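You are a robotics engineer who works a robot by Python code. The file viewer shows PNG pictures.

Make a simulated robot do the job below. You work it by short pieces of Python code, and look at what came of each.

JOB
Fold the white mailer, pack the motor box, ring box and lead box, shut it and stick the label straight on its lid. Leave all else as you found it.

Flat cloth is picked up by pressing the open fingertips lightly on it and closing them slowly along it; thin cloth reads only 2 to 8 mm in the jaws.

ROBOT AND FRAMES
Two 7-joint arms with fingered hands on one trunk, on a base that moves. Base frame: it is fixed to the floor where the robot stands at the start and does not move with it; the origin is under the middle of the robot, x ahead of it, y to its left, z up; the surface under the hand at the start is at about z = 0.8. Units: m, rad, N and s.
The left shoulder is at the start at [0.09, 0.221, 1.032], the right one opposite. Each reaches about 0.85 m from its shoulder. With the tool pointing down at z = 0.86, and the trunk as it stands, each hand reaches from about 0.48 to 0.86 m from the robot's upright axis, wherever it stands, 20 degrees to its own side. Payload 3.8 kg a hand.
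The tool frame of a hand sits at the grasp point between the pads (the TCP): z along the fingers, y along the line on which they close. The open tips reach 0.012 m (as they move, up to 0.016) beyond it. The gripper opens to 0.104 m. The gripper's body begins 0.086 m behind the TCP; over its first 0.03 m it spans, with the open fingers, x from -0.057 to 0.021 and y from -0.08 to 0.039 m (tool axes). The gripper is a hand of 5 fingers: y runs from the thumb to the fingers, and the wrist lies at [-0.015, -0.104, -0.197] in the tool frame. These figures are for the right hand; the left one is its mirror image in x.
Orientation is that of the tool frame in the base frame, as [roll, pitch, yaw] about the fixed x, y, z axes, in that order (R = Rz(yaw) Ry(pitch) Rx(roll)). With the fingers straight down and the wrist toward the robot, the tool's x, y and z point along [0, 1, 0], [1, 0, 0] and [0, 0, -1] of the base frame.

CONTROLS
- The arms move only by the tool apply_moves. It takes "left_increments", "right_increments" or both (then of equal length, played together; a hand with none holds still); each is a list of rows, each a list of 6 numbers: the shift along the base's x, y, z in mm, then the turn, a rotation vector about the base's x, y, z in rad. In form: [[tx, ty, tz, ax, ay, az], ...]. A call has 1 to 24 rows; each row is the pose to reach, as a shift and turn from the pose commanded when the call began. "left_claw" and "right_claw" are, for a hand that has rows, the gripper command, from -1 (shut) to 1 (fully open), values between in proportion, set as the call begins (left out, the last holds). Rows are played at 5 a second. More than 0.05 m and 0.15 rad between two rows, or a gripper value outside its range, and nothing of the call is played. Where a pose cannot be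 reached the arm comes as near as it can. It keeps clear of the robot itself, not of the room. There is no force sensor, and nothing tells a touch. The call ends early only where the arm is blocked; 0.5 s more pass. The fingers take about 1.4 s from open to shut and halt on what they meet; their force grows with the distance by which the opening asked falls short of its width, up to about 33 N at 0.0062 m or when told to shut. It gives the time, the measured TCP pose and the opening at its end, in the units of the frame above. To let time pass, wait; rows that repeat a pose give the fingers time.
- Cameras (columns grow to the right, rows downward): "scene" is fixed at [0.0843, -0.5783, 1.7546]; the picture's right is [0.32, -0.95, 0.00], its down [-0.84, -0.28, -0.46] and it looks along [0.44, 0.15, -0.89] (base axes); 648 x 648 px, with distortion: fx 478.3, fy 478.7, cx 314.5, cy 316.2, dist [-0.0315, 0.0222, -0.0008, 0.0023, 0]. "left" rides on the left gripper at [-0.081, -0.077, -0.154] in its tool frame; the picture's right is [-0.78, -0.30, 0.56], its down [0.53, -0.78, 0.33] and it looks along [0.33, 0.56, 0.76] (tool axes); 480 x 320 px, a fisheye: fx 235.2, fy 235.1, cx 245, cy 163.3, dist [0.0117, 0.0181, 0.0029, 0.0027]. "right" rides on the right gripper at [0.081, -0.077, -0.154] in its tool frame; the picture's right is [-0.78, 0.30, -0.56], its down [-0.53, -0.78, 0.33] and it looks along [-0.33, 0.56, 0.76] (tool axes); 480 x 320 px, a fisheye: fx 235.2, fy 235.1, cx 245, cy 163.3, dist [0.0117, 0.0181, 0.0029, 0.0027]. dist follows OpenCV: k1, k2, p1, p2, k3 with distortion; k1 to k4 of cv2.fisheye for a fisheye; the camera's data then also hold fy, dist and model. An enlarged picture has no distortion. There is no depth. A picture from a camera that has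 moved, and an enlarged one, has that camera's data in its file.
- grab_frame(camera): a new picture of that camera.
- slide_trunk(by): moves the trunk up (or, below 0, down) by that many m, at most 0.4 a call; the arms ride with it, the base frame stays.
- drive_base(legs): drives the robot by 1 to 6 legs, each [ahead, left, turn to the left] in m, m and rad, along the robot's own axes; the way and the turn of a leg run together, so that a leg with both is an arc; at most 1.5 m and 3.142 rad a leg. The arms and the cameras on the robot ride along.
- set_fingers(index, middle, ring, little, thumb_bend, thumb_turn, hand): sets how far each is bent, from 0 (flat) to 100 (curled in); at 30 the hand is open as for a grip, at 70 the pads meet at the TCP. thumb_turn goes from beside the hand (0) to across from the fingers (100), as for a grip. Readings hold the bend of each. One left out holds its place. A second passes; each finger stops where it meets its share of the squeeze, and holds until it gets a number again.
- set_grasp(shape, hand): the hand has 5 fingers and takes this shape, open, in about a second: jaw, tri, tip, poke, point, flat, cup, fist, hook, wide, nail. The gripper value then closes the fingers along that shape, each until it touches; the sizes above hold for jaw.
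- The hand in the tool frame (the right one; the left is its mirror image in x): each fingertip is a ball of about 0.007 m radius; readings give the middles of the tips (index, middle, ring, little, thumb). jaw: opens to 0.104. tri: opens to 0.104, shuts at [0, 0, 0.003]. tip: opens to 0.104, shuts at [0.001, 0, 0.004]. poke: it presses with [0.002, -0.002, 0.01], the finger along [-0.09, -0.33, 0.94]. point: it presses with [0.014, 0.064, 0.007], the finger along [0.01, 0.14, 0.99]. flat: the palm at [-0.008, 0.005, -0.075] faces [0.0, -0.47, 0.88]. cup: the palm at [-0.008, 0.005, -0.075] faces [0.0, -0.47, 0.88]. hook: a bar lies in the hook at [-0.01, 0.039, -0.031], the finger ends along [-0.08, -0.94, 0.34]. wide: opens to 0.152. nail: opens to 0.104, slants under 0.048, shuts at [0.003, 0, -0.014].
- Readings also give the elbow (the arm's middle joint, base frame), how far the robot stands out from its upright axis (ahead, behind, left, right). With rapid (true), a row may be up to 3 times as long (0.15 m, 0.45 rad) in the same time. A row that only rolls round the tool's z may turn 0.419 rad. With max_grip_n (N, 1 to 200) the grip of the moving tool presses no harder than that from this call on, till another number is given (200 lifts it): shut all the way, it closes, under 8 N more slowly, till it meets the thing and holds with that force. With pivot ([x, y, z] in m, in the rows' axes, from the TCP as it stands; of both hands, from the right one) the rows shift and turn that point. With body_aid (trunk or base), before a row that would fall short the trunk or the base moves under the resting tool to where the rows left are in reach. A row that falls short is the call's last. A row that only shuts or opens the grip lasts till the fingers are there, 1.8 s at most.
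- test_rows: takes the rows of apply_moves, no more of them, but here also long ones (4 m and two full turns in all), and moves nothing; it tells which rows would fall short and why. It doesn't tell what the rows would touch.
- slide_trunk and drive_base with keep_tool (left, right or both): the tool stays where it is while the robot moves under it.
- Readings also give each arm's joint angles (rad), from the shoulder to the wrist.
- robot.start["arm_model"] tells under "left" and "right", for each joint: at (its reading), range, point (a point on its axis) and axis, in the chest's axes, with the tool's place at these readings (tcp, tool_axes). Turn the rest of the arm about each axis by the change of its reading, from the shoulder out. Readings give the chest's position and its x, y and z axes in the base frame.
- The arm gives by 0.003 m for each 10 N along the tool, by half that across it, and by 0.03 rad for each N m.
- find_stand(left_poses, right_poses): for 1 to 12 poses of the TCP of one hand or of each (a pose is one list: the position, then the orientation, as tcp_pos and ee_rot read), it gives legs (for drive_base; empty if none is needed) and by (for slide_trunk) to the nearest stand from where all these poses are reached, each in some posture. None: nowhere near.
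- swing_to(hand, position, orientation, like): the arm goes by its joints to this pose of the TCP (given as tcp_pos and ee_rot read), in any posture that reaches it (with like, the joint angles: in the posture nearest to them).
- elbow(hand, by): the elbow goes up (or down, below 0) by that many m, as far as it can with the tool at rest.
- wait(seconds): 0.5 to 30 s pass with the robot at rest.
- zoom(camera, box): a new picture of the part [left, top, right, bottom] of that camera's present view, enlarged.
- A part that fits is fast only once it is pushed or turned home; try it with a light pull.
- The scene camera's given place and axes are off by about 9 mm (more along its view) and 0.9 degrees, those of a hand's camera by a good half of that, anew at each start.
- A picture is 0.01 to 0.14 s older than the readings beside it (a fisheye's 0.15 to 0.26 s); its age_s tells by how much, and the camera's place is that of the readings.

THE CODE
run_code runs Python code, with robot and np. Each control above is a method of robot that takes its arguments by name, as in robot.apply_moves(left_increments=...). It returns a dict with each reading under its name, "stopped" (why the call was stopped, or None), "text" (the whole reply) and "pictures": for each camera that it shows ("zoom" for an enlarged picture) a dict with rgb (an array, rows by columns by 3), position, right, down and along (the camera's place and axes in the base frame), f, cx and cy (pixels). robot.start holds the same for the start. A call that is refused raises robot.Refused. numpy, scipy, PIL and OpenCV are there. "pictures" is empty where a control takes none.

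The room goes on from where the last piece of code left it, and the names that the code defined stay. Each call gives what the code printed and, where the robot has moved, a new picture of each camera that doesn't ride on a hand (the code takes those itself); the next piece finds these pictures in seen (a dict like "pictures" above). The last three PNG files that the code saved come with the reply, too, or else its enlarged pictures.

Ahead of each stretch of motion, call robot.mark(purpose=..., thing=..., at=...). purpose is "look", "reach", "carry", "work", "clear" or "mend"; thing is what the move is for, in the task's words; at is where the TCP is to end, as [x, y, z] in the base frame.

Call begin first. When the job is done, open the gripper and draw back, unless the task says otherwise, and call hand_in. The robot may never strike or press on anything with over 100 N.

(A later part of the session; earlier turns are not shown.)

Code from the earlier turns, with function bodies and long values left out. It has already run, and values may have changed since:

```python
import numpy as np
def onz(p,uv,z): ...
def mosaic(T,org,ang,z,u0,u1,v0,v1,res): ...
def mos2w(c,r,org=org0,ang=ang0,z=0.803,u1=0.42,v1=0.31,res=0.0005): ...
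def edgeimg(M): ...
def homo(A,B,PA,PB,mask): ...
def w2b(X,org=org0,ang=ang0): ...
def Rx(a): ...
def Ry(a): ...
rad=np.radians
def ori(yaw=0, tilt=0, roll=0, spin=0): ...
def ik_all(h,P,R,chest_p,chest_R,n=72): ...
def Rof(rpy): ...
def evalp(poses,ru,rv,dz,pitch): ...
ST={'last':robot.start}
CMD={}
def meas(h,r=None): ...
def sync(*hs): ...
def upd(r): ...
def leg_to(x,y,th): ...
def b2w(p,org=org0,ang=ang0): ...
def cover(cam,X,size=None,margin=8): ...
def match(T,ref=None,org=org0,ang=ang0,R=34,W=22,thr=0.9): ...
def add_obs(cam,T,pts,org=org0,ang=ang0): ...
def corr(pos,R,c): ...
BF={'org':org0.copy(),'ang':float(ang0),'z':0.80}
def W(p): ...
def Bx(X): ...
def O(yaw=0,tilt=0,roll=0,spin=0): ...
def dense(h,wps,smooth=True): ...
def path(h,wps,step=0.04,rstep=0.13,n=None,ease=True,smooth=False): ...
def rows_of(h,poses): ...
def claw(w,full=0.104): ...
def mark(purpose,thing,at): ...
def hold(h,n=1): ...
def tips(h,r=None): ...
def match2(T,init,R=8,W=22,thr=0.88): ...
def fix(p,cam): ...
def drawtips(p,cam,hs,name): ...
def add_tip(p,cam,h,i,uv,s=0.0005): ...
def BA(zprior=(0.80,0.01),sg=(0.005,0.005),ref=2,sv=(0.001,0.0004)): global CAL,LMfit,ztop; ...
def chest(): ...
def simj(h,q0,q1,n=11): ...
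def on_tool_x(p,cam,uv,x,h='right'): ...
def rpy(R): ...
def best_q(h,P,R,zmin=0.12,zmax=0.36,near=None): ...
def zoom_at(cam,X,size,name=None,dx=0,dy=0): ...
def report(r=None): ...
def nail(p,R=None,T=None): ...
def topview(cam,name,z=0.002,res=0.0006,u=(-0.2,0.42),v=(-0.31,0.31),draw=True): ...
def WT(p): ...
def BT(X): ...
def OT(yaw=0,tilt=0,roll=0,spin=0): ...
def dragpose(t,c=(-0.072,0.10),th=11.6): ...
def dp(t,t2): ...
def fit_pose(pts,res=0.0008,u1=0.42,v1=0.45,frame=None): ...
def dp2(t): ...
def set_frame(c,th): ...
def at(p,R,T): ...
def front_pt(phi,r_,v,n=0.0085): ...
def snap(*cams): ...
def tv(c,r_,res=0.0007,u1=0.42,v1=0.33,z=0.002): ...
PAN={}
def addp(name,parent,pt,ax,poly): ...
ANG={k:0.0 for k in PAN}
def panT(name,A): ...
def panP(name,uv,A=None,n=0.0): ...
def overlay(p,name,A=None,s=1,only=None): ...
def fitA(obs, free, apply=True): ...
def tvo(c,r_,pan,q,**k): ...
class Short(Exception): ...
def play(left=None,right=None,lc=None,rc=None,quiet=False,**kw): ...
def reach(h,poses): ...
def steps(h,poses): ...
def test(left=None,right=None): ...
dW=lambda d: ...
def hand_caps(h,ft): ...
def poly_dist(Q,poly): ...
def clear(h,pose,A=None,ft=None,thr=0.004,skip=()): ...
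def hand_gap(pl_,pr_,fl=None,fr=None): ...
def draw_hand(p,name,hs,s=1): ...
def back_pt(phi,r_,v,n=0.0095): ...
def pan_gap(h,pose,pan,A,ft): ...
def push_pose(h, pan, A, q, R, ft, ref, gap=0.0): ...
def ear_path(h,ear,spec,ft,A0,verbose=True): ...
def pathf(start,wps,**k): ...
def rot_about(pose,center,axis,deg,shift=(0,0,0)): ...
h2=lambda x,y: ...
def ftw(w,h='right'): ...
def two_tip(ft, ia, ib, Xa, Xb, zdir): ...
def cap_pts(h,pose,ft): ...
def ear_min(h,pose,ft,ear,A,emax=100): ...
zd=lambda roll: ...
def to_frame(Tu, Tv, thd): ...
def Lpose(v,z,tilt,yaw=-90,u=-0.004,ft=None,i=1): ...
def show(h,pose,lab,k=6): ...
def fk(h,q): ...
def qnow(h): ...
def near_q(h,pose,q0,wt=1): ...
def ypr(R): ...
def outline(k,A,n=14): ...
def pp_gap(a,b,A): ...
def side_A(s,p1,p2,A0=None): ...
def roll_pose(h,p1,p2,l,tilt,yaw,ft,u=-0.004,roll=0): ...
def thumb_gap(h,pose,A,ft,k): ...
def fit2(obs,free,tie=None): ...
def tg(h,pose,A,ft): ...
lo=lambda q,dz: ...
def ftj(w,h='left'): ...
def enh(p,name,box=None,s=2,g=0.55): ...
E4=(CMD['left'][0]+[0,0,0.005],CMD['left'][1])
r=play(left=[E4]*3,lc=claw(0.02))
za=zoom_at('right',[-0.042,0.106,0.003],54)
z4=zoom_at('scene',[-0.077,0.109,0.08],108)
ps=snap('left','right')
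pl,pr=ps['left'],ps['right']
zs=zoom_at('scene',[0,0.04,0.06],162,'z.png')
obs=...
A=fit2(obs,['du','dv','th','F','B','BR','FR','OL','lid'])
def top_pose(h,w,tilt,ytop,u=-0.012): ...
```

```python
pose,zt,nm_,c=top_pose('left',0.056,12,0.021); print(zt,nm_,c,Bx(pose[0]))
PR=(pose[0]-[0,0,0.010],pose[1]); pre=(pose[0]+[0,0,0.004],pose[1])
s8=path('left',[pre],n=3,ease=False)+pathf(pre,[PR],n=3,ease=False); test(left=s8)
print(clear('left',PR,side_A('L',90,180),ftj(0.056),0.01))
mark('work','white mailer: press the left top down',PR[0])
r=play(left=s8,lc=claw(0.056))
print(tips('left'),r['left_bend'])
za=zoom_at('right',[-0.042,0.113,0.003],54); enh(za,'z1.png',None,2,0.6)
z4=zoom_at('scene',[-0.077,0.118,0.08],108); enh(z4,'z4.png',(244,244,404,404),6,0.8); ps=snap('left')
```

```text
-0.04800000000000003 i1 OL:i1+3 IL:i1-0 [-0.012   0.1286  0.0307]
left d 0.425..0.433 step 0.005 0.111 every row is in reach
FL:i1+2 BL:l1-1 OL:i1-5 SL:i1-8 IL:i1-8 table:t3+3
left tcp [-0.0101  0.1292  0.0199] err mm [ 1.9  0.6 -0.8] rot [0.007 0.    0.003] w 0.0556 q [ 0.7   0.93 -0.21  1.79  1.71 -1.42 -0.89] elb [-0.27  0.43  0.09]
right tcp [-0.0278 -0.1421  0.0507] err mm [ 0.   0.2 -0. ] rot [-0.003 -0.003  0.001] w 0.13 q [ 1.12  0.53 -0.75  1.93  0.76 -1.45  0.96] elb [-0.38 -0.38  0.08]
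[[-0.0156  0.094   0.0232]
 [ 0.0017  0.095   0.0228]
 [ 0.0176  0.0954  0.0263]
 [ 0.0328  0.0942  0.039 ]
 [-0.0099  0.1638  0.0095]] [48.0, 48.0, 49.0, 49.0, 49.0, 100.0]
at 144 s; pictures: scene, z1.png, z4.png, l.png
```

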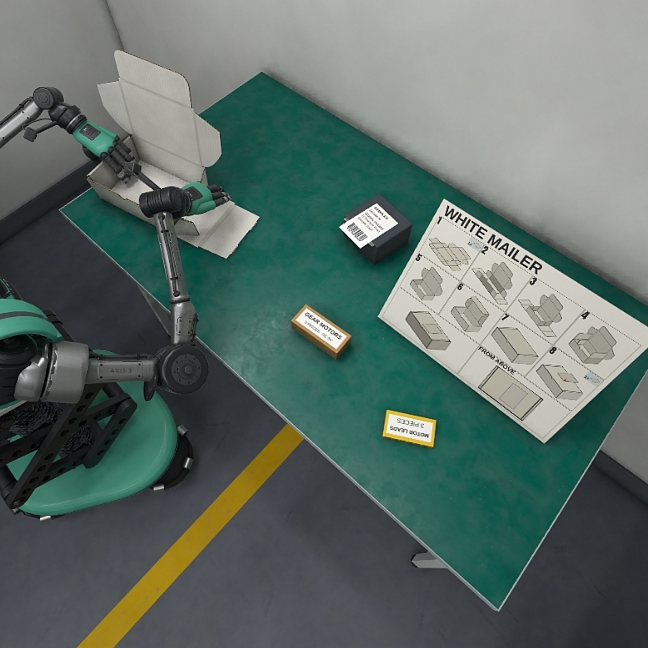

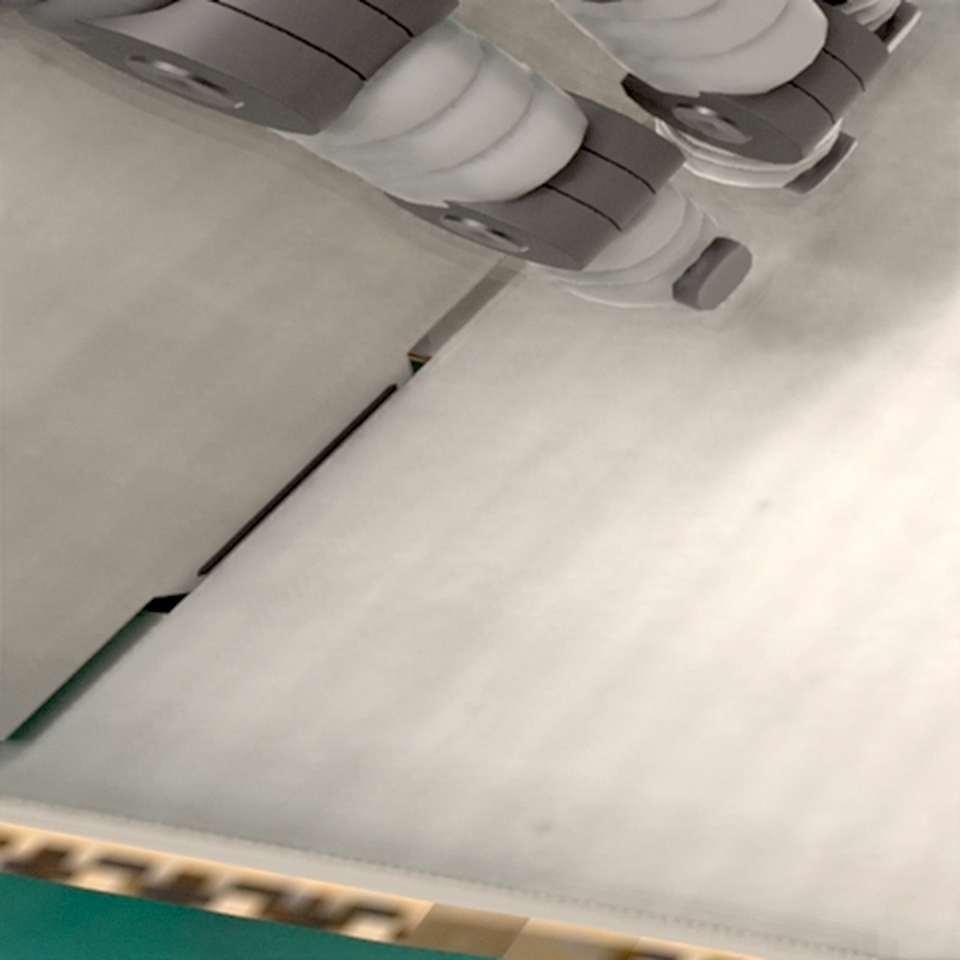

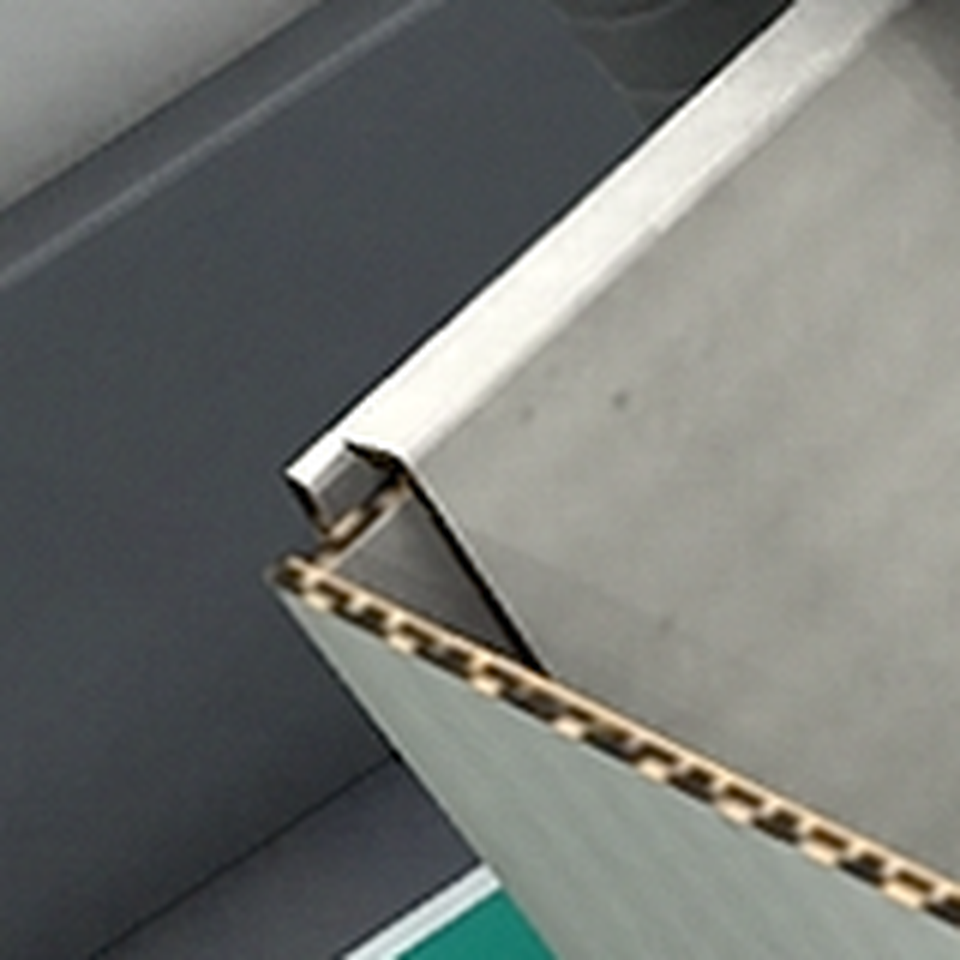

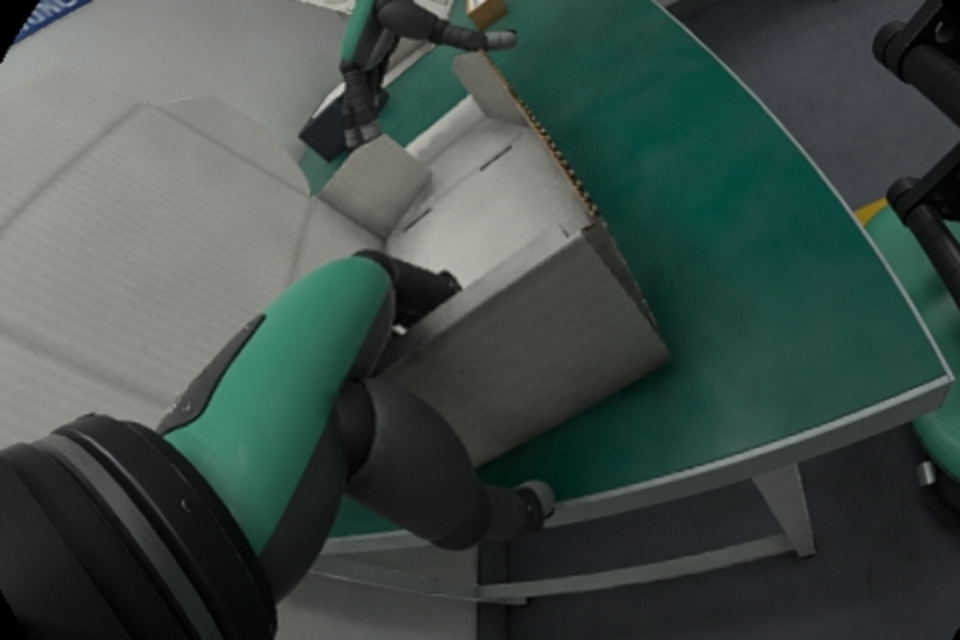

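```python
pl=ps['left']; pr=snap('right')['right']; zs=zoom_at('scene',[0,0.04,0.06],162,'z.png'); z3=zoom_at('left',[-0.077,0.125,0.06],100,'z3.png')
```

```text
at 144 s; pictures: r.png, z.png, z3.png
```

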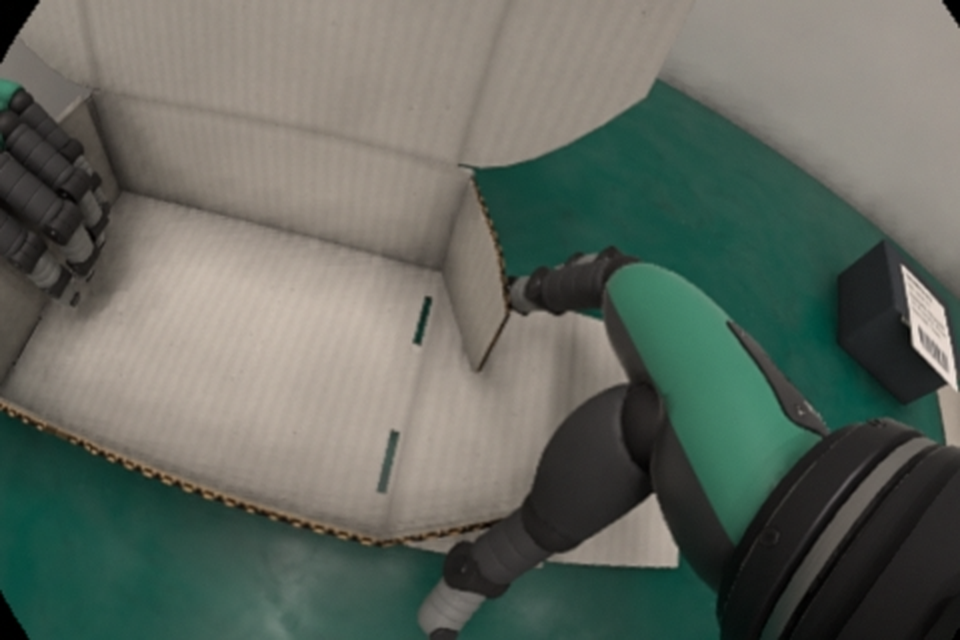

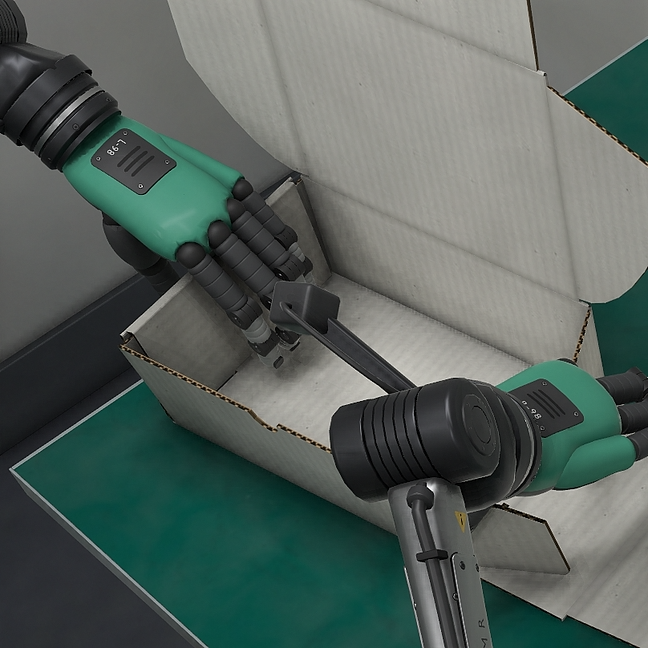

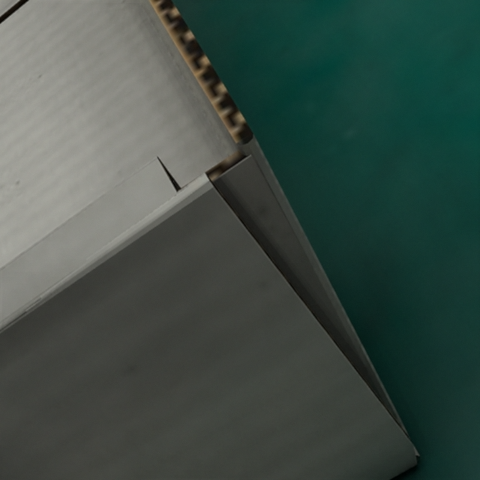

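```python
obs=[(zs,(120,348),'F',(-0.1578,0.119)),(zs,(122,334),'OL',(-0.081,0.201)),(zs,(173,423),'base',(-0.081,0.12)),(zs,(589,304),'B',(0.1578,-0.119)),(zs,(567,617),'OR',(-0.081,-0.201)),(zs,(332,271),'IL',(0.074,0.284)),(zs,(546,520),'FR',(-0.1397,-0.194)),(zs,(296,174),'OL',(0.081,0.201)),
(pr,h2(422,320),'base',(0.042,-0.115)),(pr,h2(388,461),'base',(-0.042,-0.115)),(pr,h2(472,170),'B',(0.1578,-0.119)),(pr,h2(378,545),'F',(-0.1578,-0.119)),(z3,(418,462),'base',(-0.081,0.12)),(z3,(210,177),'OL',(-0.081,0.201)),(z3,(246,143),'F',(-0.1578,0.119)),(pl,h2(496,158),'base',(-0.042,-0.115)),(pl,h2(418,218),'base',(0.042,-0.115)),(pr,h2(509,313),'BR',(0.1397,-0.194)),(zs,(545,75),'lid',(0.314,-0.111))]
A=fit2(obs,['du','dv','th','F','B','BR','FR','OL','lid'])
for k in A:
    if k in PAN: ANG[k]=float(A[k])
set_frame((A['du']/1000,A['dv']/1000),rad(A['th']))
print(Bx(onz(z3,[(159,158),(180,190),(2,268),(2,328)],BF['z']+0.083)))
ft=np.array(ST['last']['left_fingertips']); fm=(ft[0]+ft[1])/2; Rp=O(-90,16)
P0,R0_=CMD['left']
w1_=(P0+dW([0,0.004,0.055]),R0_); w2_=at([-0.002,0.108,0.104],Rp,fm); w3_=at([-0.002,0.1165,0.097],Rp,fm); PR=at([-0.002,0.1165,0.080],Rp,fm)
s9=path('left',[w1_,w2_,w3_],step=0.028,smooth=True)+pathf(w3_,[PR],n=3,ease=False); test(left=s9)
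for q in s9: print(np.round(Bx(q[0]+q[1]@fm),3),clear('left',q,ft=ft,thr=0.006,skip=('FL','BL')))
```

```text
{'du': -2.2, 'dv': 10.2, 'th': -0.9, 'F': 83.9, 'B': 84.0, 'BR': 66.9, 'FR': 23.5, 'OL': 91.4, 'lid': -1.9} res mm [3.3 0.3 1.5 0.8 4.9 1.9 1.7 2.8 2.3 1.6 3.2 3.2 0.9 3.1 0.2 1.2 3.2 0.2 1. ]
frame in T [0.0046 0.1451 0.0007] 14.733927561139812
[[-0.0786  0.1169  0.083 ]
 [-0.0792  0.1247  0.083 ]
 [-0.0533  0.1165  0.083 ]
 [-0.0512  0.127   0.083 ]]
left d 0.431..0.447 step 0.027 0.046 every row is in reach
[-0.008  0.084  0.049] 
[-0.008  0.087  0.073] 
[-0.004  0.099  0.099] 
[-0.002  0.116  0.097] 
[-0.002  0.116  0.091] OL:m3+2 SL:m3+1 IL:m3+2
[-0.002  0.116  0.086] OL:m3-4 SL:m3-4 IL:i3-3
[-0.002  0.116  0.08 ] OL:m3-7 SL:m3-9 IL:m3-7
at 144 s; pictures: scene
```

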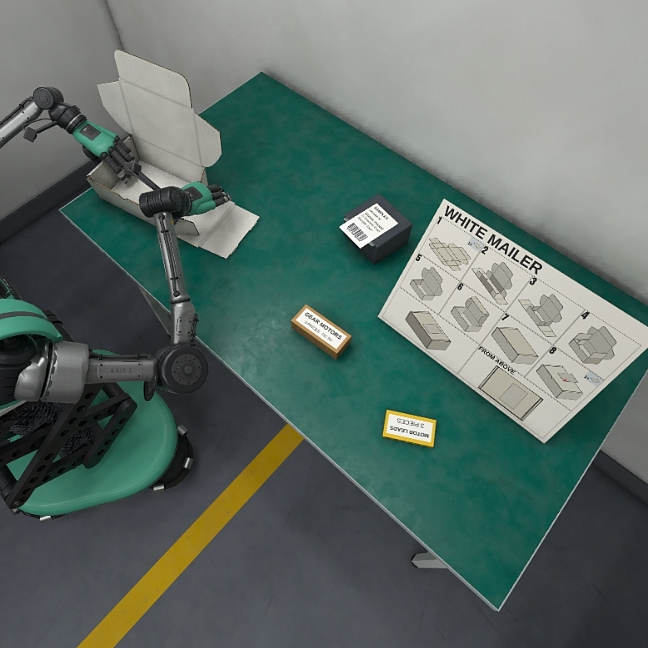

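```python
w3_=at([-0.002,0.118,0.097],Rp,fm); PR=at([-0.002,0.118,0.079],Rp,fm)
s9=path('left',[w1_,w2_,w3_],step=0.028,smooth=True)+pathf(w3_,[PR],n=3,ease=False)
mark('work','white mailer: press the left top down',PR[0])
r=play(left=s9)
print(tips('left'),r['left_bend'])
za=zoom_at('right',[-0.042,0.113,0.003],54); enh(za,'z1.png',None,2,0.6)
z4=zoom_at('scene',[-0.077,0.118,0.08],108); enh(z4,'z4.png',(244,244,404,404),6,0.8); ps=snap('left')
```

```text
left tcp [-0.0048  0.1544  0.0824] err mm [0.3 2.1 9.2] rot [-0.016 -0.007  0.006] w 0.0579 q [ 0.74  0.98 -0.09  1.73  1.88 -1.51 -0.93] elb [-0.27  0.42  0.1 ]
right tcp [-0.0243 -0.1541  0.0516] err mm [-1.1 -1.1  0.9] rot [-0.003 -0.003  0.001] w 0.13 q [ 1.12  0.53 -0.75  1.93  0.76 -1.45  0.96] elb [-0.37 -0.39  0.08]
[[-0.0101  0.1192  0.0888]
 [ 0.0064  0.1179  0.0899]
 [ 0.023   0.1214  0.0921]
 [ 0.0381  0.1215  0.105 ]
 [-0.0046  0.1879  0.0688]] [48.0, 48.0, 49.0, 49.0, 49.0, 100.0]
at 147 s; pictures: scene, z1.png, z4.png, l.png
```

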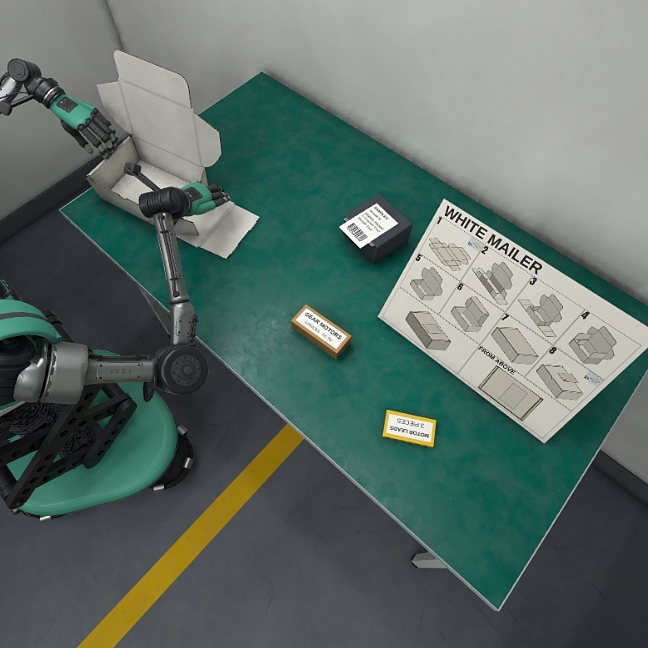

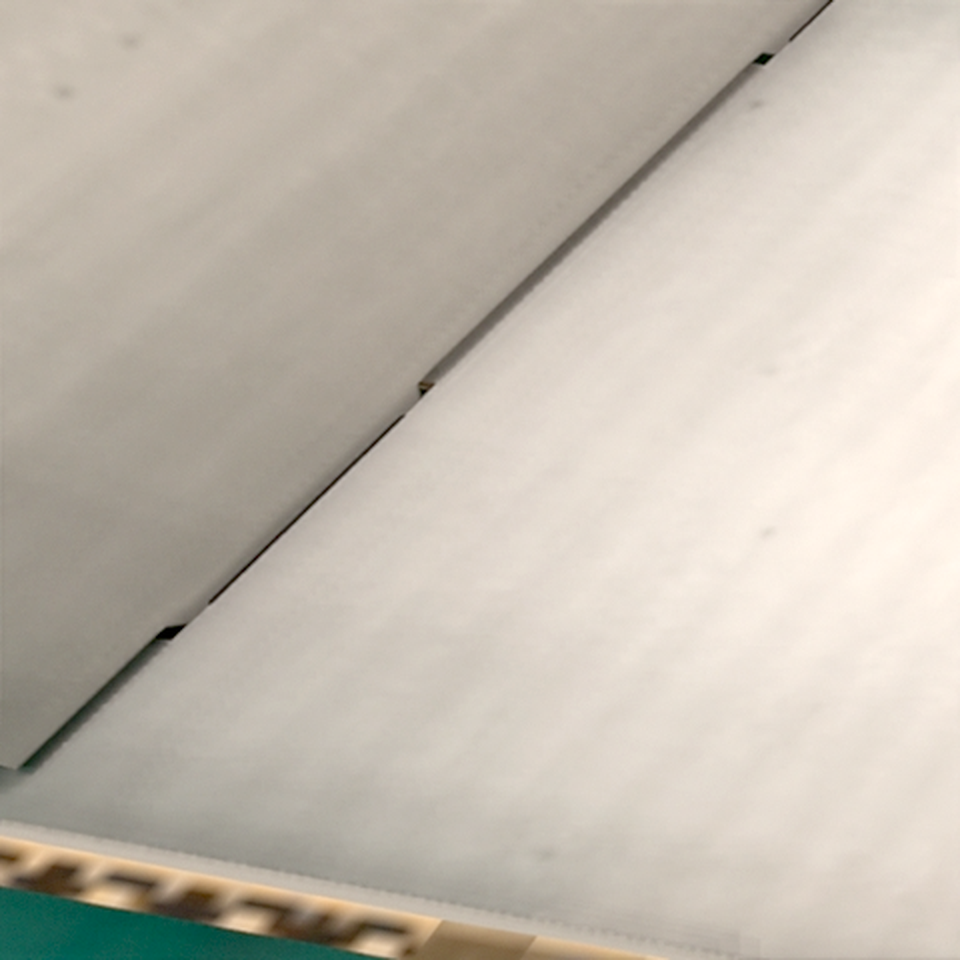

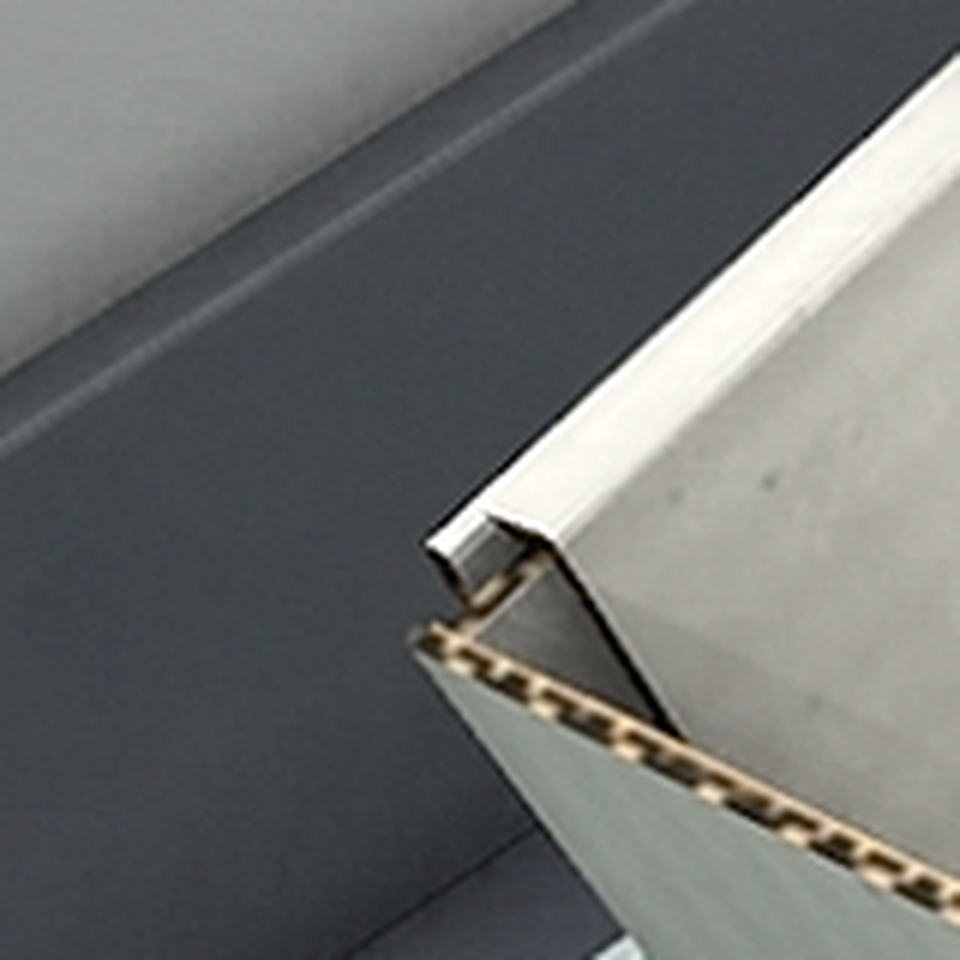

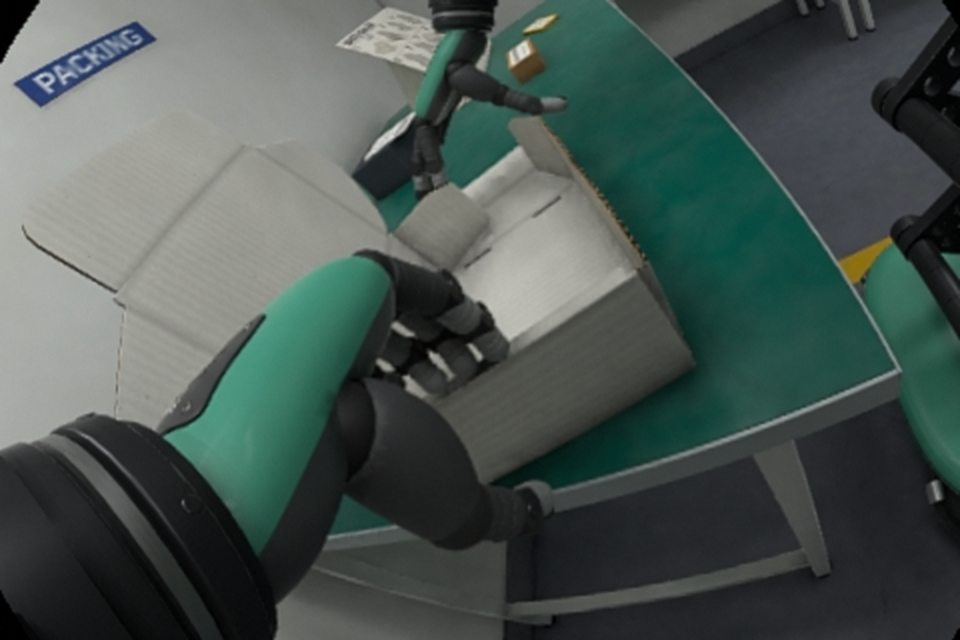

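```python
ANG.update(OL=90.5,SL=88,IL=91.5,FL=89,BL=89)
def ear_req(h,pose,ft,ear,A):
    X,rr,nm=cap_pts(h,pose,ft)
    sel=np.array([(n[0]=='t')==(ear[0]=='F') and n[0] in 'imrlt' for n in nm])
    for e in np.arange(178,-20,-1.):
        A2=dict(A); A2[ear]=e; R,t=panT(ear,A2); d=poly_dist((X[sel]-t)@R,PAN[ear][3])-rr[sel]-0.0013
        if d.min()<0:
            i=np.argmin(d); q=((X[sel][i]-t)@R); return f"{ear} e={e:.0f} {np.array(nm)[sel][i]} rho {abs(q[1])-0.1185:.3f} h {abs(q[0])-0.08:.3f}"
    return ear+' none'
wE=0.090; ftE=ftj(wE,'right'); A=dict(ANG,F=83.5,B=83.5)
for u0,yaw in ((-0.004,0),(-0.005,-3)):
  for v in (-0.17,-0.15,-0.13,-0.11,-0.09,-0.075,-0.066,-0.06):
    q=(W([u0,v,0.044]),O(yaw,0)); print(u0,v,ear_req('right',q,ftE,'FR',A),'|',ear_req('right',q,ftE,'BR',A),'|',clear('right',q,A,ftE,0.008,skip=('FR','BR')))
print(Bx(CMD['right'][0]),tips('right'))
```

```text
-0.004 -0.17 FR e=46 t2 rho 0.063 h 0.069 | BR e=49 i2 rho 0.059 h 0.070 | 
-0.004 -0.15 FR e=64 t2 rho 0.050 h 0.075 | BR e=69 i2 rho 0.046 h 0.073 | 
-0.004 -0.13 FR e=89 t2 rho 0.040 h 0.072 | BR e=97 i2 rho 0.032 h 0.054 | 
-0.004 -0.11 FR e=125 t3 rho 0.028 h 0.038 | BR e=129 i2 rho 0.035 h 0.054 | 
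-0.004 -0.09 FR e=148 t3 rho 0.039 h 0.038 | BR e=148 i2 rho 0.047 h 0.054 | 
-0.004 -0.075 FR e=157 t3 rho 0.051 h 0.038 | BR e=156 m2 rho 0.040 h 0.053 | 
-0.004 -0.066 FR e=160 t3 rho 0.059 h 0.038 | BR e=160 m2 rho 0.048 h 0.053 | 
-0.004 -0.06 FR e=162 t3 rho 0.064 h 0.038 | BR e=162 m2 rho 0.053 h 0.053 | 
-0.005 -0.17 FR e=47 t2 rho 0.061 h 0.069 | BR e=48 i2 rho 0.062 h 0.070 | 
-0.005 -0.15 FR e=66 t2 rho 0.048 h 0.075 | BR e=66 i2 rho 0.048 h 0.073 | 
-0.005 -0.13 FR e=93 t2 rho 0.035 h 0.062 | BR e=92 i2 rho 0.040 h 0.073 | 
-0.005 -0.11 FR e=130 t3 rho 0.028 h 0.038 | BR e=125 i2 rho 0.034 h 0.054 | 
-0.005 -0.09 FR e=151 t3 rho 0.040 h 0.038 | BR e=145 i2 rho 0.045 h 0.054 | 
-0.005 -0.075 FR e=159 t3 rho 0.053 h 0.038 | BR e=154 i2 rho 0.056 h 0.054 | 
-0.005 -0.066 FR e=162 t3 rho 0.061 h 0.038 | BR e=157 i2 rho 0.064 h 0.054 | 
-0.005 -0.06 FR e=164 t3 rho 0.066 h 0.038 | BR e=159 m2 rho 0.051 h 0.053 | 
[-0.0232 -0.1529  0.0507] [[ 0.0359 -0.1493  0.0532]
 [ 0.0605 -0.1803  0.0513]
 [ 0.0569 -0.2012  0.0531]
 [ 0.044  -0.2219  0.0699]
 [-0.1078 -0.1438  0.0668]]
at 147 s; pictures: none, as the robot has not moved
```

```python
a1=(W([-0.017,-0.177,0.048]),O(-5,0,9)); a2=(W([-0.006,-0.170,0.045]),O(-1,0,1)); a3=(W([-0.004,-0.140,0.044]),O(0,0)); a4=(W([-0.004,-0.105,0.044]),O(0,0)); a5=(W([-0.004,-0.067,0.044]),O(0,0))
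sa=path('right',[a1],n=2,ease=False)+pathf(a1,[a2],n=3,ease=False)+pathf(a2,[a3,a4],n=4,ease=False); test(right=sa+pathf(a4,[a5],n=4))
print(hand_gap(meas('left'),a5,fr=ftE))
mark('work','white mailer: right ears in',a5[0])
r=play(right=sa,rc=claw(0.062,0.152))
print(tips('right'))
pr1=snap('right')['right']
r=play(right=path('right',[a5],n=4),rc=claw(0.090,0.152))
print(tips('right'),tips('left'))
ps=snap('left'); zs=zoom_at('scene',[0,0.0,0.06],162,'z.png')
```

```text
right d 0.410..0.452 step 0.016 0.103 every row is in reach
i1-cam 110
left tcp [-0.0063  0.1529  0.084 ] err mm [-1.2  0.6 10.8] rot [-0.023 -0.01   0.008] w 0.0559 q [ 0.74  0.98 -0.08  1.73  1.88 -1.51 -0.93] elb [-0.27  0.42  0.1 ]
right tcp [-0.0052 -0.1063  0.0465] err mm [-1.2 -1.3  2.5] rot [-0.004  0.001  0.002] w 0.0583 q [ 1.34  0.32 -0.99  1.76  0.62 -1.6   0.81] elb [-0.31 -0.35  0.11]
[[ 0.0308 -0.1003  0.0425]
 [ 0.0323 -0.1171  0.0433]
 [ 0.0338 -0.1325  0.0463]
 [ 0.0358 -0.149   0.0601]
 [-0.0411 -0.1075  0.0438]]
left tcp [-0.0067  0.1529  0.084 ] err mm [-1.6  0.5 10.8] rot [-0.023 -0.01   0.006] w 0.0559 q [ 0.74  0.98 -0.08  1.73  1.88 -1.51 -0.93] elb [-0.27  0.42  0.1 ]
right tcp [-0.0055 -0.0664  0.0454] err mm [-1.5  0.6  1.4] rot [-0.005 -0.004 -0.   ] w 0.0857 q [ 1.35  0.22 -1.03  1.71  0.57 -1.62  0.86] elb [-0.29 -0.32  0.11]
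[[ 0.0463 -0.0611  0.0415]
 [ 0.0467 -0.0779  0.0425]
 [ 0.0459 -0.0943  0.0459]
 [ 0.048  -0.109   0.0632]
 [-0.0586 -0.0653  0.0426]] [[-0.0121  0.1184  0.0905]
 [ 0.0046  0.1179  0.0903]
 [ 0.021   0.1199  0.094 ]
 [ 0.0361  0.1201  0.1069]
 [-0.0064  0.1863  0.0702]]
at 152 s; pictures: scene, r.png, l.png, z.png
```

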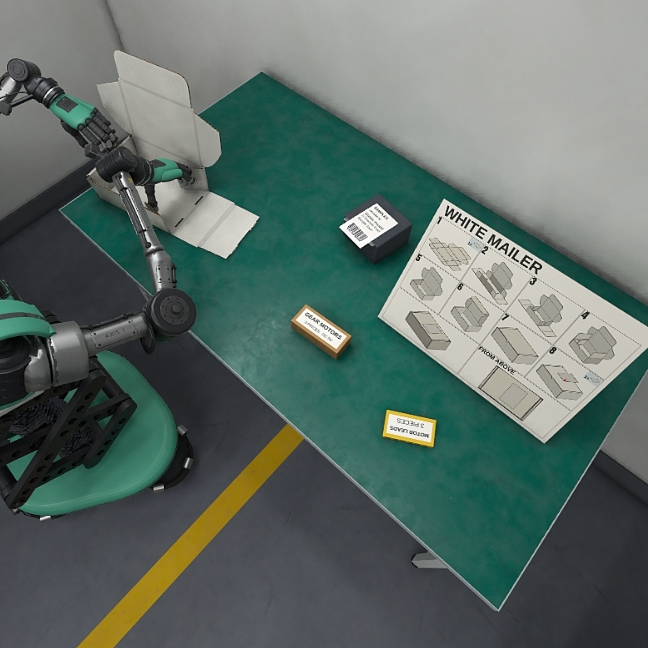

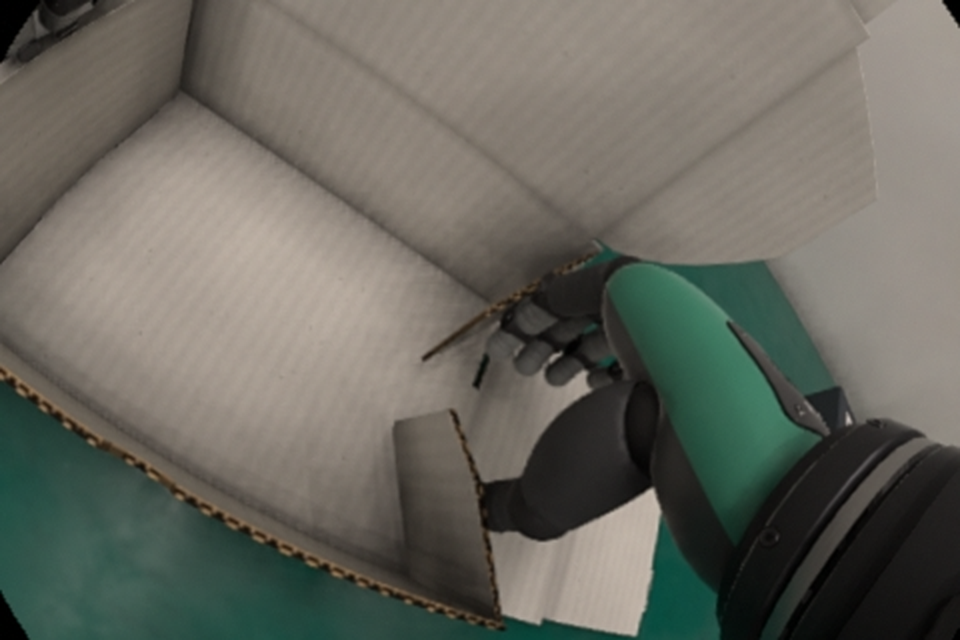

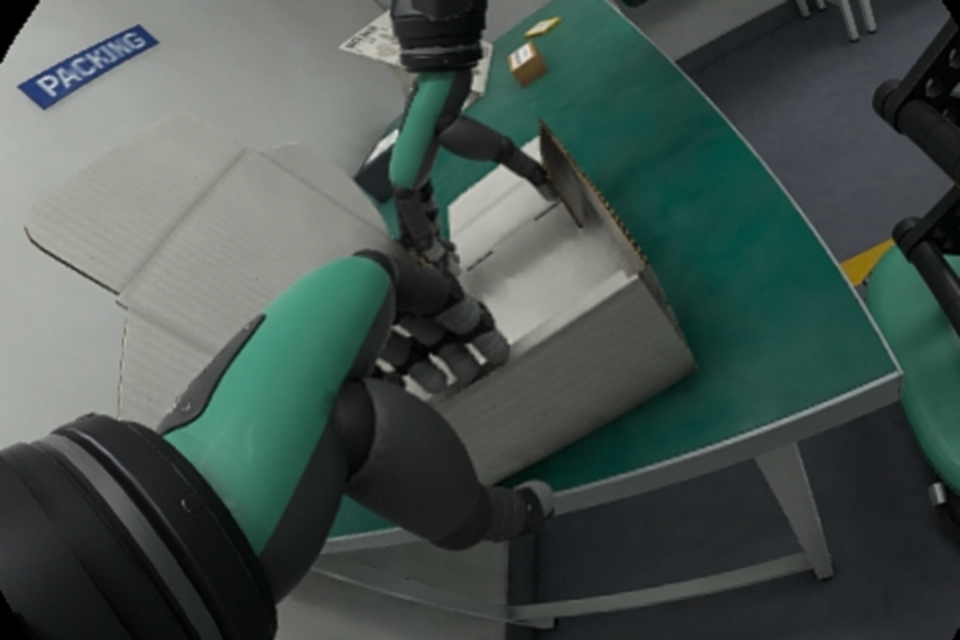

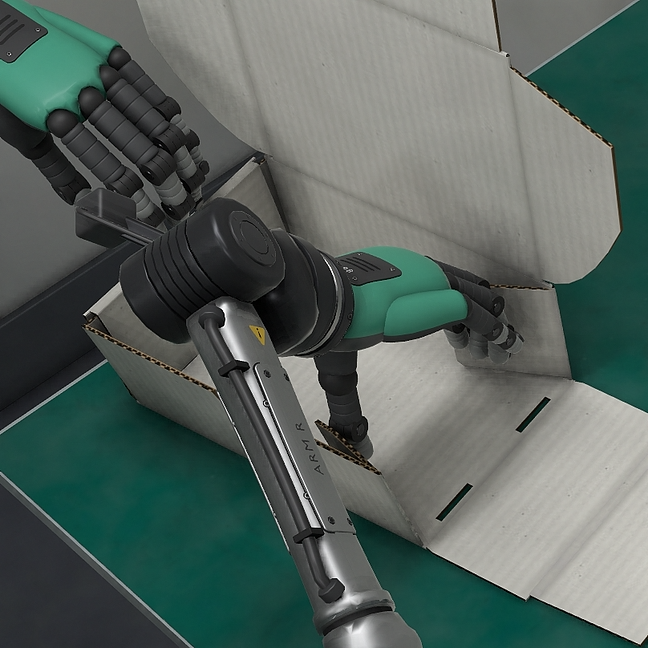

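```python
pl=ps['left']; pr=snap('right')['right']
```

```text
at 152 s; pictures: r.png
```

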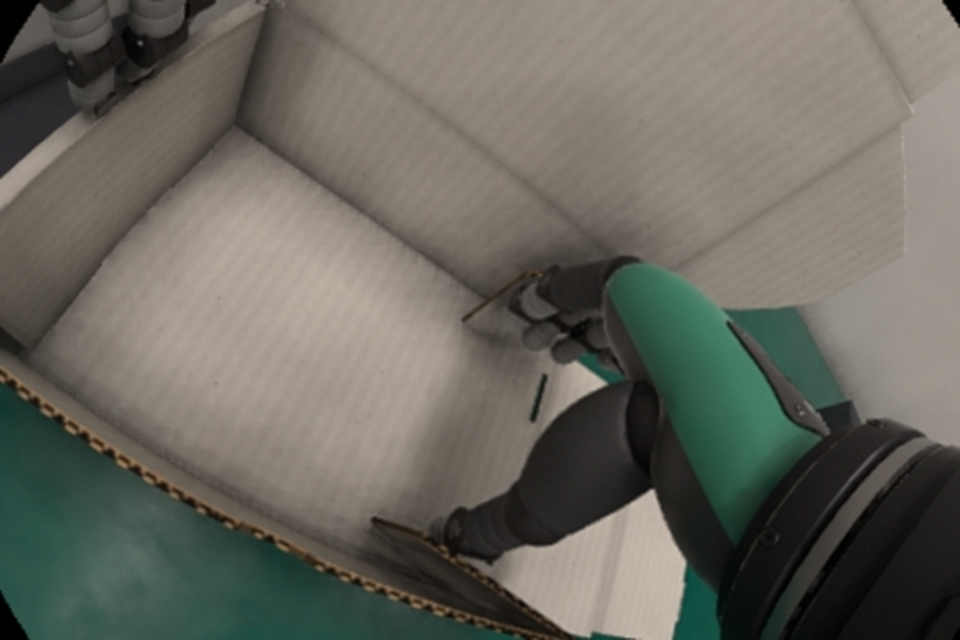

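```python
obs=[(zs,(84,328),'F',(-0.1578,0.119)),(zs,(85,316),'OL',(-0.081,0.201)),(zs,(137,402),'base',(-0.081,0.12)),(zs,(554,285),'B',(0.1578,-0.119)),(zs,(529,599),'OR',(-0.081,-0.201)),(zs,(380,472),'F',(-0.1578,-0.119)),(zs,(533,414),'base',(0.042,-0.115)),(zs,(454,502),'base',(-0.042,-0.115)),(zs,(317,422),'FR',(-0.1397,-0.194)),
(pr,h2(538,397),'base',(0.042,-0.115)),(pr,h2(464,320),'BR',(0.083,-0.192)),(pr,h2(528,272),'BR',(0.1397,-0.194)),(pr,h2(373,520),'FR',(-0.083,-0.192)),(zs,(508,57),'lid',(0.314,-0.111)),(pl,h2(581,227),'FR',(-0.083,-0.192))]
ANG.update(FR=155,BR=155)
A=fit2(obs,['du','dv','th','F','B','BR','FR','lid'])
overlay(pr,'r.png',A=A,s=2)
```

```text
{'du': -0.5, 'dv': -0.9, 'th': 0.5, 'F': 84.8, 'B': 85.4, 'BR': 157.2, 'FR': 165.4, 'lid': -3.2} res mm [2.1 0.3 1.1 1.3 1.1 1.  0.3 0.8 0.7 2.8 1.  1.3 2.2 1.3 3.4]
at 152 s; pictures: r.png
```

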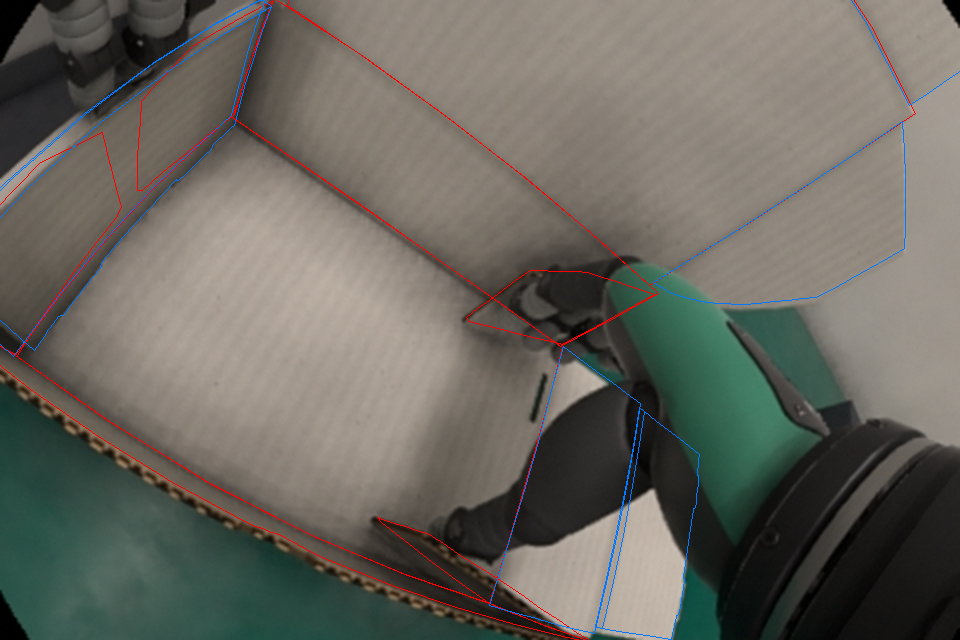

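```python
for k in ('F','B','lid'): ANG[k]=float(A[k])
ANG.update(FR=95,BR=88); set_frame((-0.0005,-0.0009),rad(0.5))
wR=0.05; ftR=ftj(wR,'right')
def Rpose(v,z,tilt,yaw=90,u=-0.004,ft=None): return at([u,v,z],O(yaw,tilt),(ftR if ft is None else ft)[1])
def tiltA(al,A0=None):
    c=np.array([0,0.122,0.0]); t=(c-Rx(rad(-al))@c)*1000
    return dict(A0 or ANG,rx=-al,dv=t[1],dz=t[2])
b1=(W([-0.005,-0.165,0.050]),O(3,0)); b2=(W([-0.012,-0.25,0.058]),O(35,20)); PRE=Rpose(-0.312,0.064,45,66,-0.008)
sb=path('right',[b1,b2,PRE],step=0.035,rstep=0.14,smooth=True); print(len(sb)); test(right=sb)
for q in sb: print(np.round(Bx(q[0]),3),clear('right',q,ANG,ftR,0.01,skip=('FR','BR')),'| tilted:',clear('right',q,tiltA(16),ftR,0.01,skip=('FR','BR')))
RR=[Rpose(-0.245,0.064,45,68)]
for p1,p2,l,tilt,yaw in ((40,8,0.05,45,72),(62,10,0.052,46,78),(80,14,0.052,47,84),(90,28,0.052,47,88),(90,50,0.050,44,90),(90,72,0.046,36,90),(90,92,0.044,26,90)):
    pose,A_,info=roll_pose('right',p1,p2,l,tilt,yaw*-1,ftR,u=-0.004); RR.append(pose); T=Bx(ftR@pose[1].T+pose[0])
    print(p1,p2,info,'tip',np.round(T[1,1:],3),'thumb',np.round(T[4,1:],3),thumb_gap('right',pose,A_,ftR,'OR'),'|',clear('right',pose,A_,ftR,0.012,skip=('IR','OR')),pp_gap('IR','DR',A_))
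test(right=path('right',[b1,b2,PRE]+RR,step=0.035,smooth=True))
print(clear('right',RR[0],tiltA(16),ftR,0.02))
for q in [PRE]+RR[:3]:
    print('wrist T',BT(q[0]+q[1]@np.array([-0.015,-0.104,-0.197])),'cam',BT(q[0]+q[1]@np.array([0.081,-0.077,-0.154])))
```

```text
frame in T [0.0043 0.1441 0.0007] 15.233927561139812
15
right d 0.416..0.560 step 0.029 0.131 every row is in reach
[-0.004 -0.095  0.046]  | tilted: base:i2-9 OR:l2-10
[-0.004 -0.123  0.047]  | tilted: base:i2-4 OR:t2-11
[-0.004 -0.149  0.049]  | tilted: OR:t2-10 SR:l2-10 IR:l2-6
[-0.005 -0.171  0.05 ]  | tilted: OR:t2-11 SR:r1-9 IR:l2-10
[-0.006 -0.189  0.052]  | tilted: OR:i2-9 SR:m1-10 IR:t2-10
[-0.007 -0.206  0.054]  | tilted: OR:i2-9 SR:i2-10 IR:t1-15
[-0.009 -0.221  0.056]  | tilted: OR:i2+3 SR:i2-3 IR:t1-17
[-0.01  -0.236  0.058]  | tilted: SR:i2+9 IR:t1-16
[-0.012 -0.252  0.058]  | tilted: IR:i2-10
[-0.015 -0.267  0.057]  | tilted: IR:i2-10
[-0.017 -0.282  0.056]  | tilted: IR:i1-10
[-0.02  -0.295  0.053]  | tilted: IR:i1-1
[-0.023 -0.308  0.05 ]  | tilted: 
[-0.025 -0.319  0.047]  | tilted: 
[-0.028 -0.331  0.043]  | tilted: 
40 8 m2 l=0.080 tip [-0.243  0.073] thumb [-0.284  0.027] OR:t3 +95 s=0.141 |  59.9
62 10 m2 l=0.070 tip [-0.198  0.12 ] thumb [-0.24   0.073] OR:t3 +72 s=0.119 |  20.8
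80 14 m2 l=0.073 tip [-0.146  0.139] thumb [-0.189  0.091] OR:t3 +46 s=0.101 |  11.5
90 28 i3 l=0.050 tip [-0.104  0.137] thumb [-0.148  0.09 ] OR:t3 +19 s=0.089 |  10.4
90 50 i3 l=0.048 tip [-0.086  0.126] thumb [-0.133  0.081] OR:t3 +3 s=0.080 | SR:t3+3 10.4
90 72 i3 l=0.045 tip [-0.077  0.11 ] thumb [-0.129  0.072] OR:t3 -1 s=0.071 | FR:t3+8 SR:t3+2 10.3
90 92 i3 l=0.043 tip [-0.072  0.094] thumb [-0.13   0.066] OR:t3 +0 s=0.065 | FR:t3+9 SR:t3+6 10.1
right d 0.416..0.557 step 0.041 0.126 every row is in reach
IR:m1-11 table:t3+11
wrist T [ 0.0462 -0.3951  0.1099] cam [-0.0411 -0.3315  0.0986]
wrist T [ 0.0407 -0.3304  0.1099] cam [-0.0488 -0.2699  0.0986]
wrist T [ 0.0569 -0.3299  0.1186] cam [-0.0366 -0.2758  0.1073]
wrist T [ 0.0699 -0.2861  0.1616] cam [-0.0288 -0.2419  0.1511]
at 152 s; pictures: scene
```

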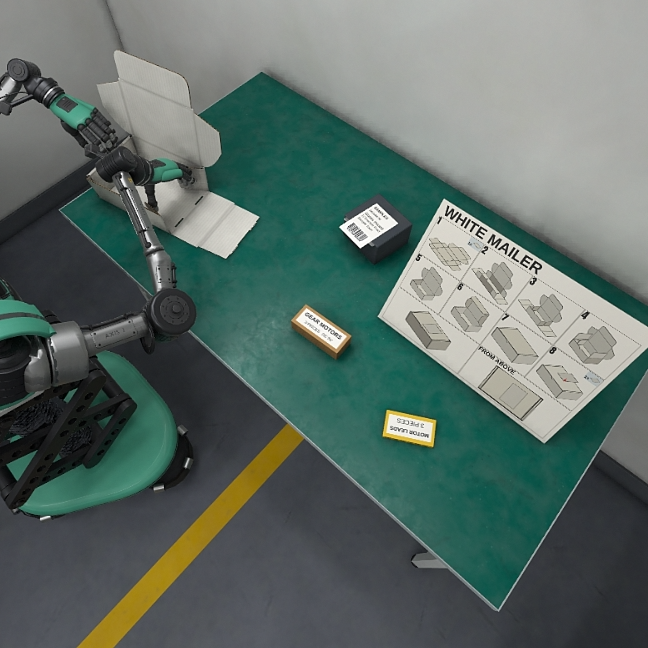

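```python
for al in (18,19,20):
    for v in (-0.235,-0.225): print(al,v,clear('right',Rpose(v,0.061,47,70),tiltA(al),ftR,0.02),pan_gap('right',Rpose(v,0.061,47,70),'IR',tiltA(al),ftR)[2])
RR=[]
for p1,p2,l,tilt,yaw in ((38,8,0.020,47,72),(60,10,0.032,47,78),(80,14,0.042,48,84),(90,28,0.048,50,88),(90,50,0.048,48,90),(90,72,0.045,40,90),(90,92,0.043,27,90)):
    pose,A_,info=roll_pose('right',p1,p2,l,tilt,yaw*-1,ftR,u=-0.004); RR.append(pose); T=Bx(ftR@pose[1].T+pose[0])
    print(p1,p2,info,'tip',np.round(T[1,1:],3),'thumb',np.round(T[4,1:],3),thumb_gap('right',pose,A_,ftR,'OR'),'|',clear('right',pose,A_,ftR,0.012,skip=('IR','OR')),pp_gap('IR','DR',A_))
Lt=lambda al,dz=0.003:rot_about((CMD['left'][0]+[0,0,dz],CMD['left'][1]),[0,0.122,0],[1,0,0],-al)
test(left=[Lt(a) for a in (4,8,12,16,20)]); print(clear('left',Lt(20),tiltA(20),thr=0.015))
```

```text
18 -0.235 IR:m1+3 table:t3+6 [-0.0078 -0.26   -0.013 ]
18 -0.225 IR:m1+0 table:t3+6 [-0.0078 -0.2505 -0.0099]
19 -0.235 IR:m1+10 table:t3+6 [-0.0078 -0.2597 -0.0197]
19 -0.225 IR:m1+7 table:t3+6 [-0.0078 -0.2502 -0.0164]
20 -0.235 IR:m1+17 table:t3+6 [-0.0078 -0.2593 -0.0263]
20 -0.225 IR:m1+13 table:t3+6 [-0.0078 -0.2499 -0.0229]
38 8 m1 l=0.059 tip [-0.227  0.045] thumb [-0.266 -0.003] OR:t3 +88 s=0.112 | table:t3-8 63.2
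60 10 m2 l=0.049 tip [-0.195  0.098] thumb [-0.236  0.051] OR:t3 +69 s=0.101 |  23.4
80 14 m2 l=0.063 tip [-0.146  0.129] thumb [-0.188  0.08 ] OR:t3 +44 s=0.090 |  11.5
90 28 i3 l=0.046 tip [-0.106  0.134] thumb [-0.147  0.084] OR:t3 +17 s=0.083 |  10.4
90 50 i3 l=0.047 tip [-0.088  0.125] thumb [-0.131  0.077] OR:t3 +1 s=0.076 | FR:t3+11 SR:t3+2 10.4
90 72 i3 l=0.044 tip [-0.078  0.11 ] thumb [-0.127  0.068] OR:t3 -3 s=0.067 | FR:t3+6 SR:t3+4 10.3
90 92 i3 l=0.042 tip [-0.073  0.094] thumb [-0.131  0.065] OR:t3 +1 s=0.064 | FR:t3+9 SR:t3+7 10.1
left d 0.453..0.475 step 0.006 0.070 every row is in reach
FL:i3+5 BL:r3+3 OL:i3-7 SL:m3-8 IL:m3-5
at 152 s; pictures: scene
```

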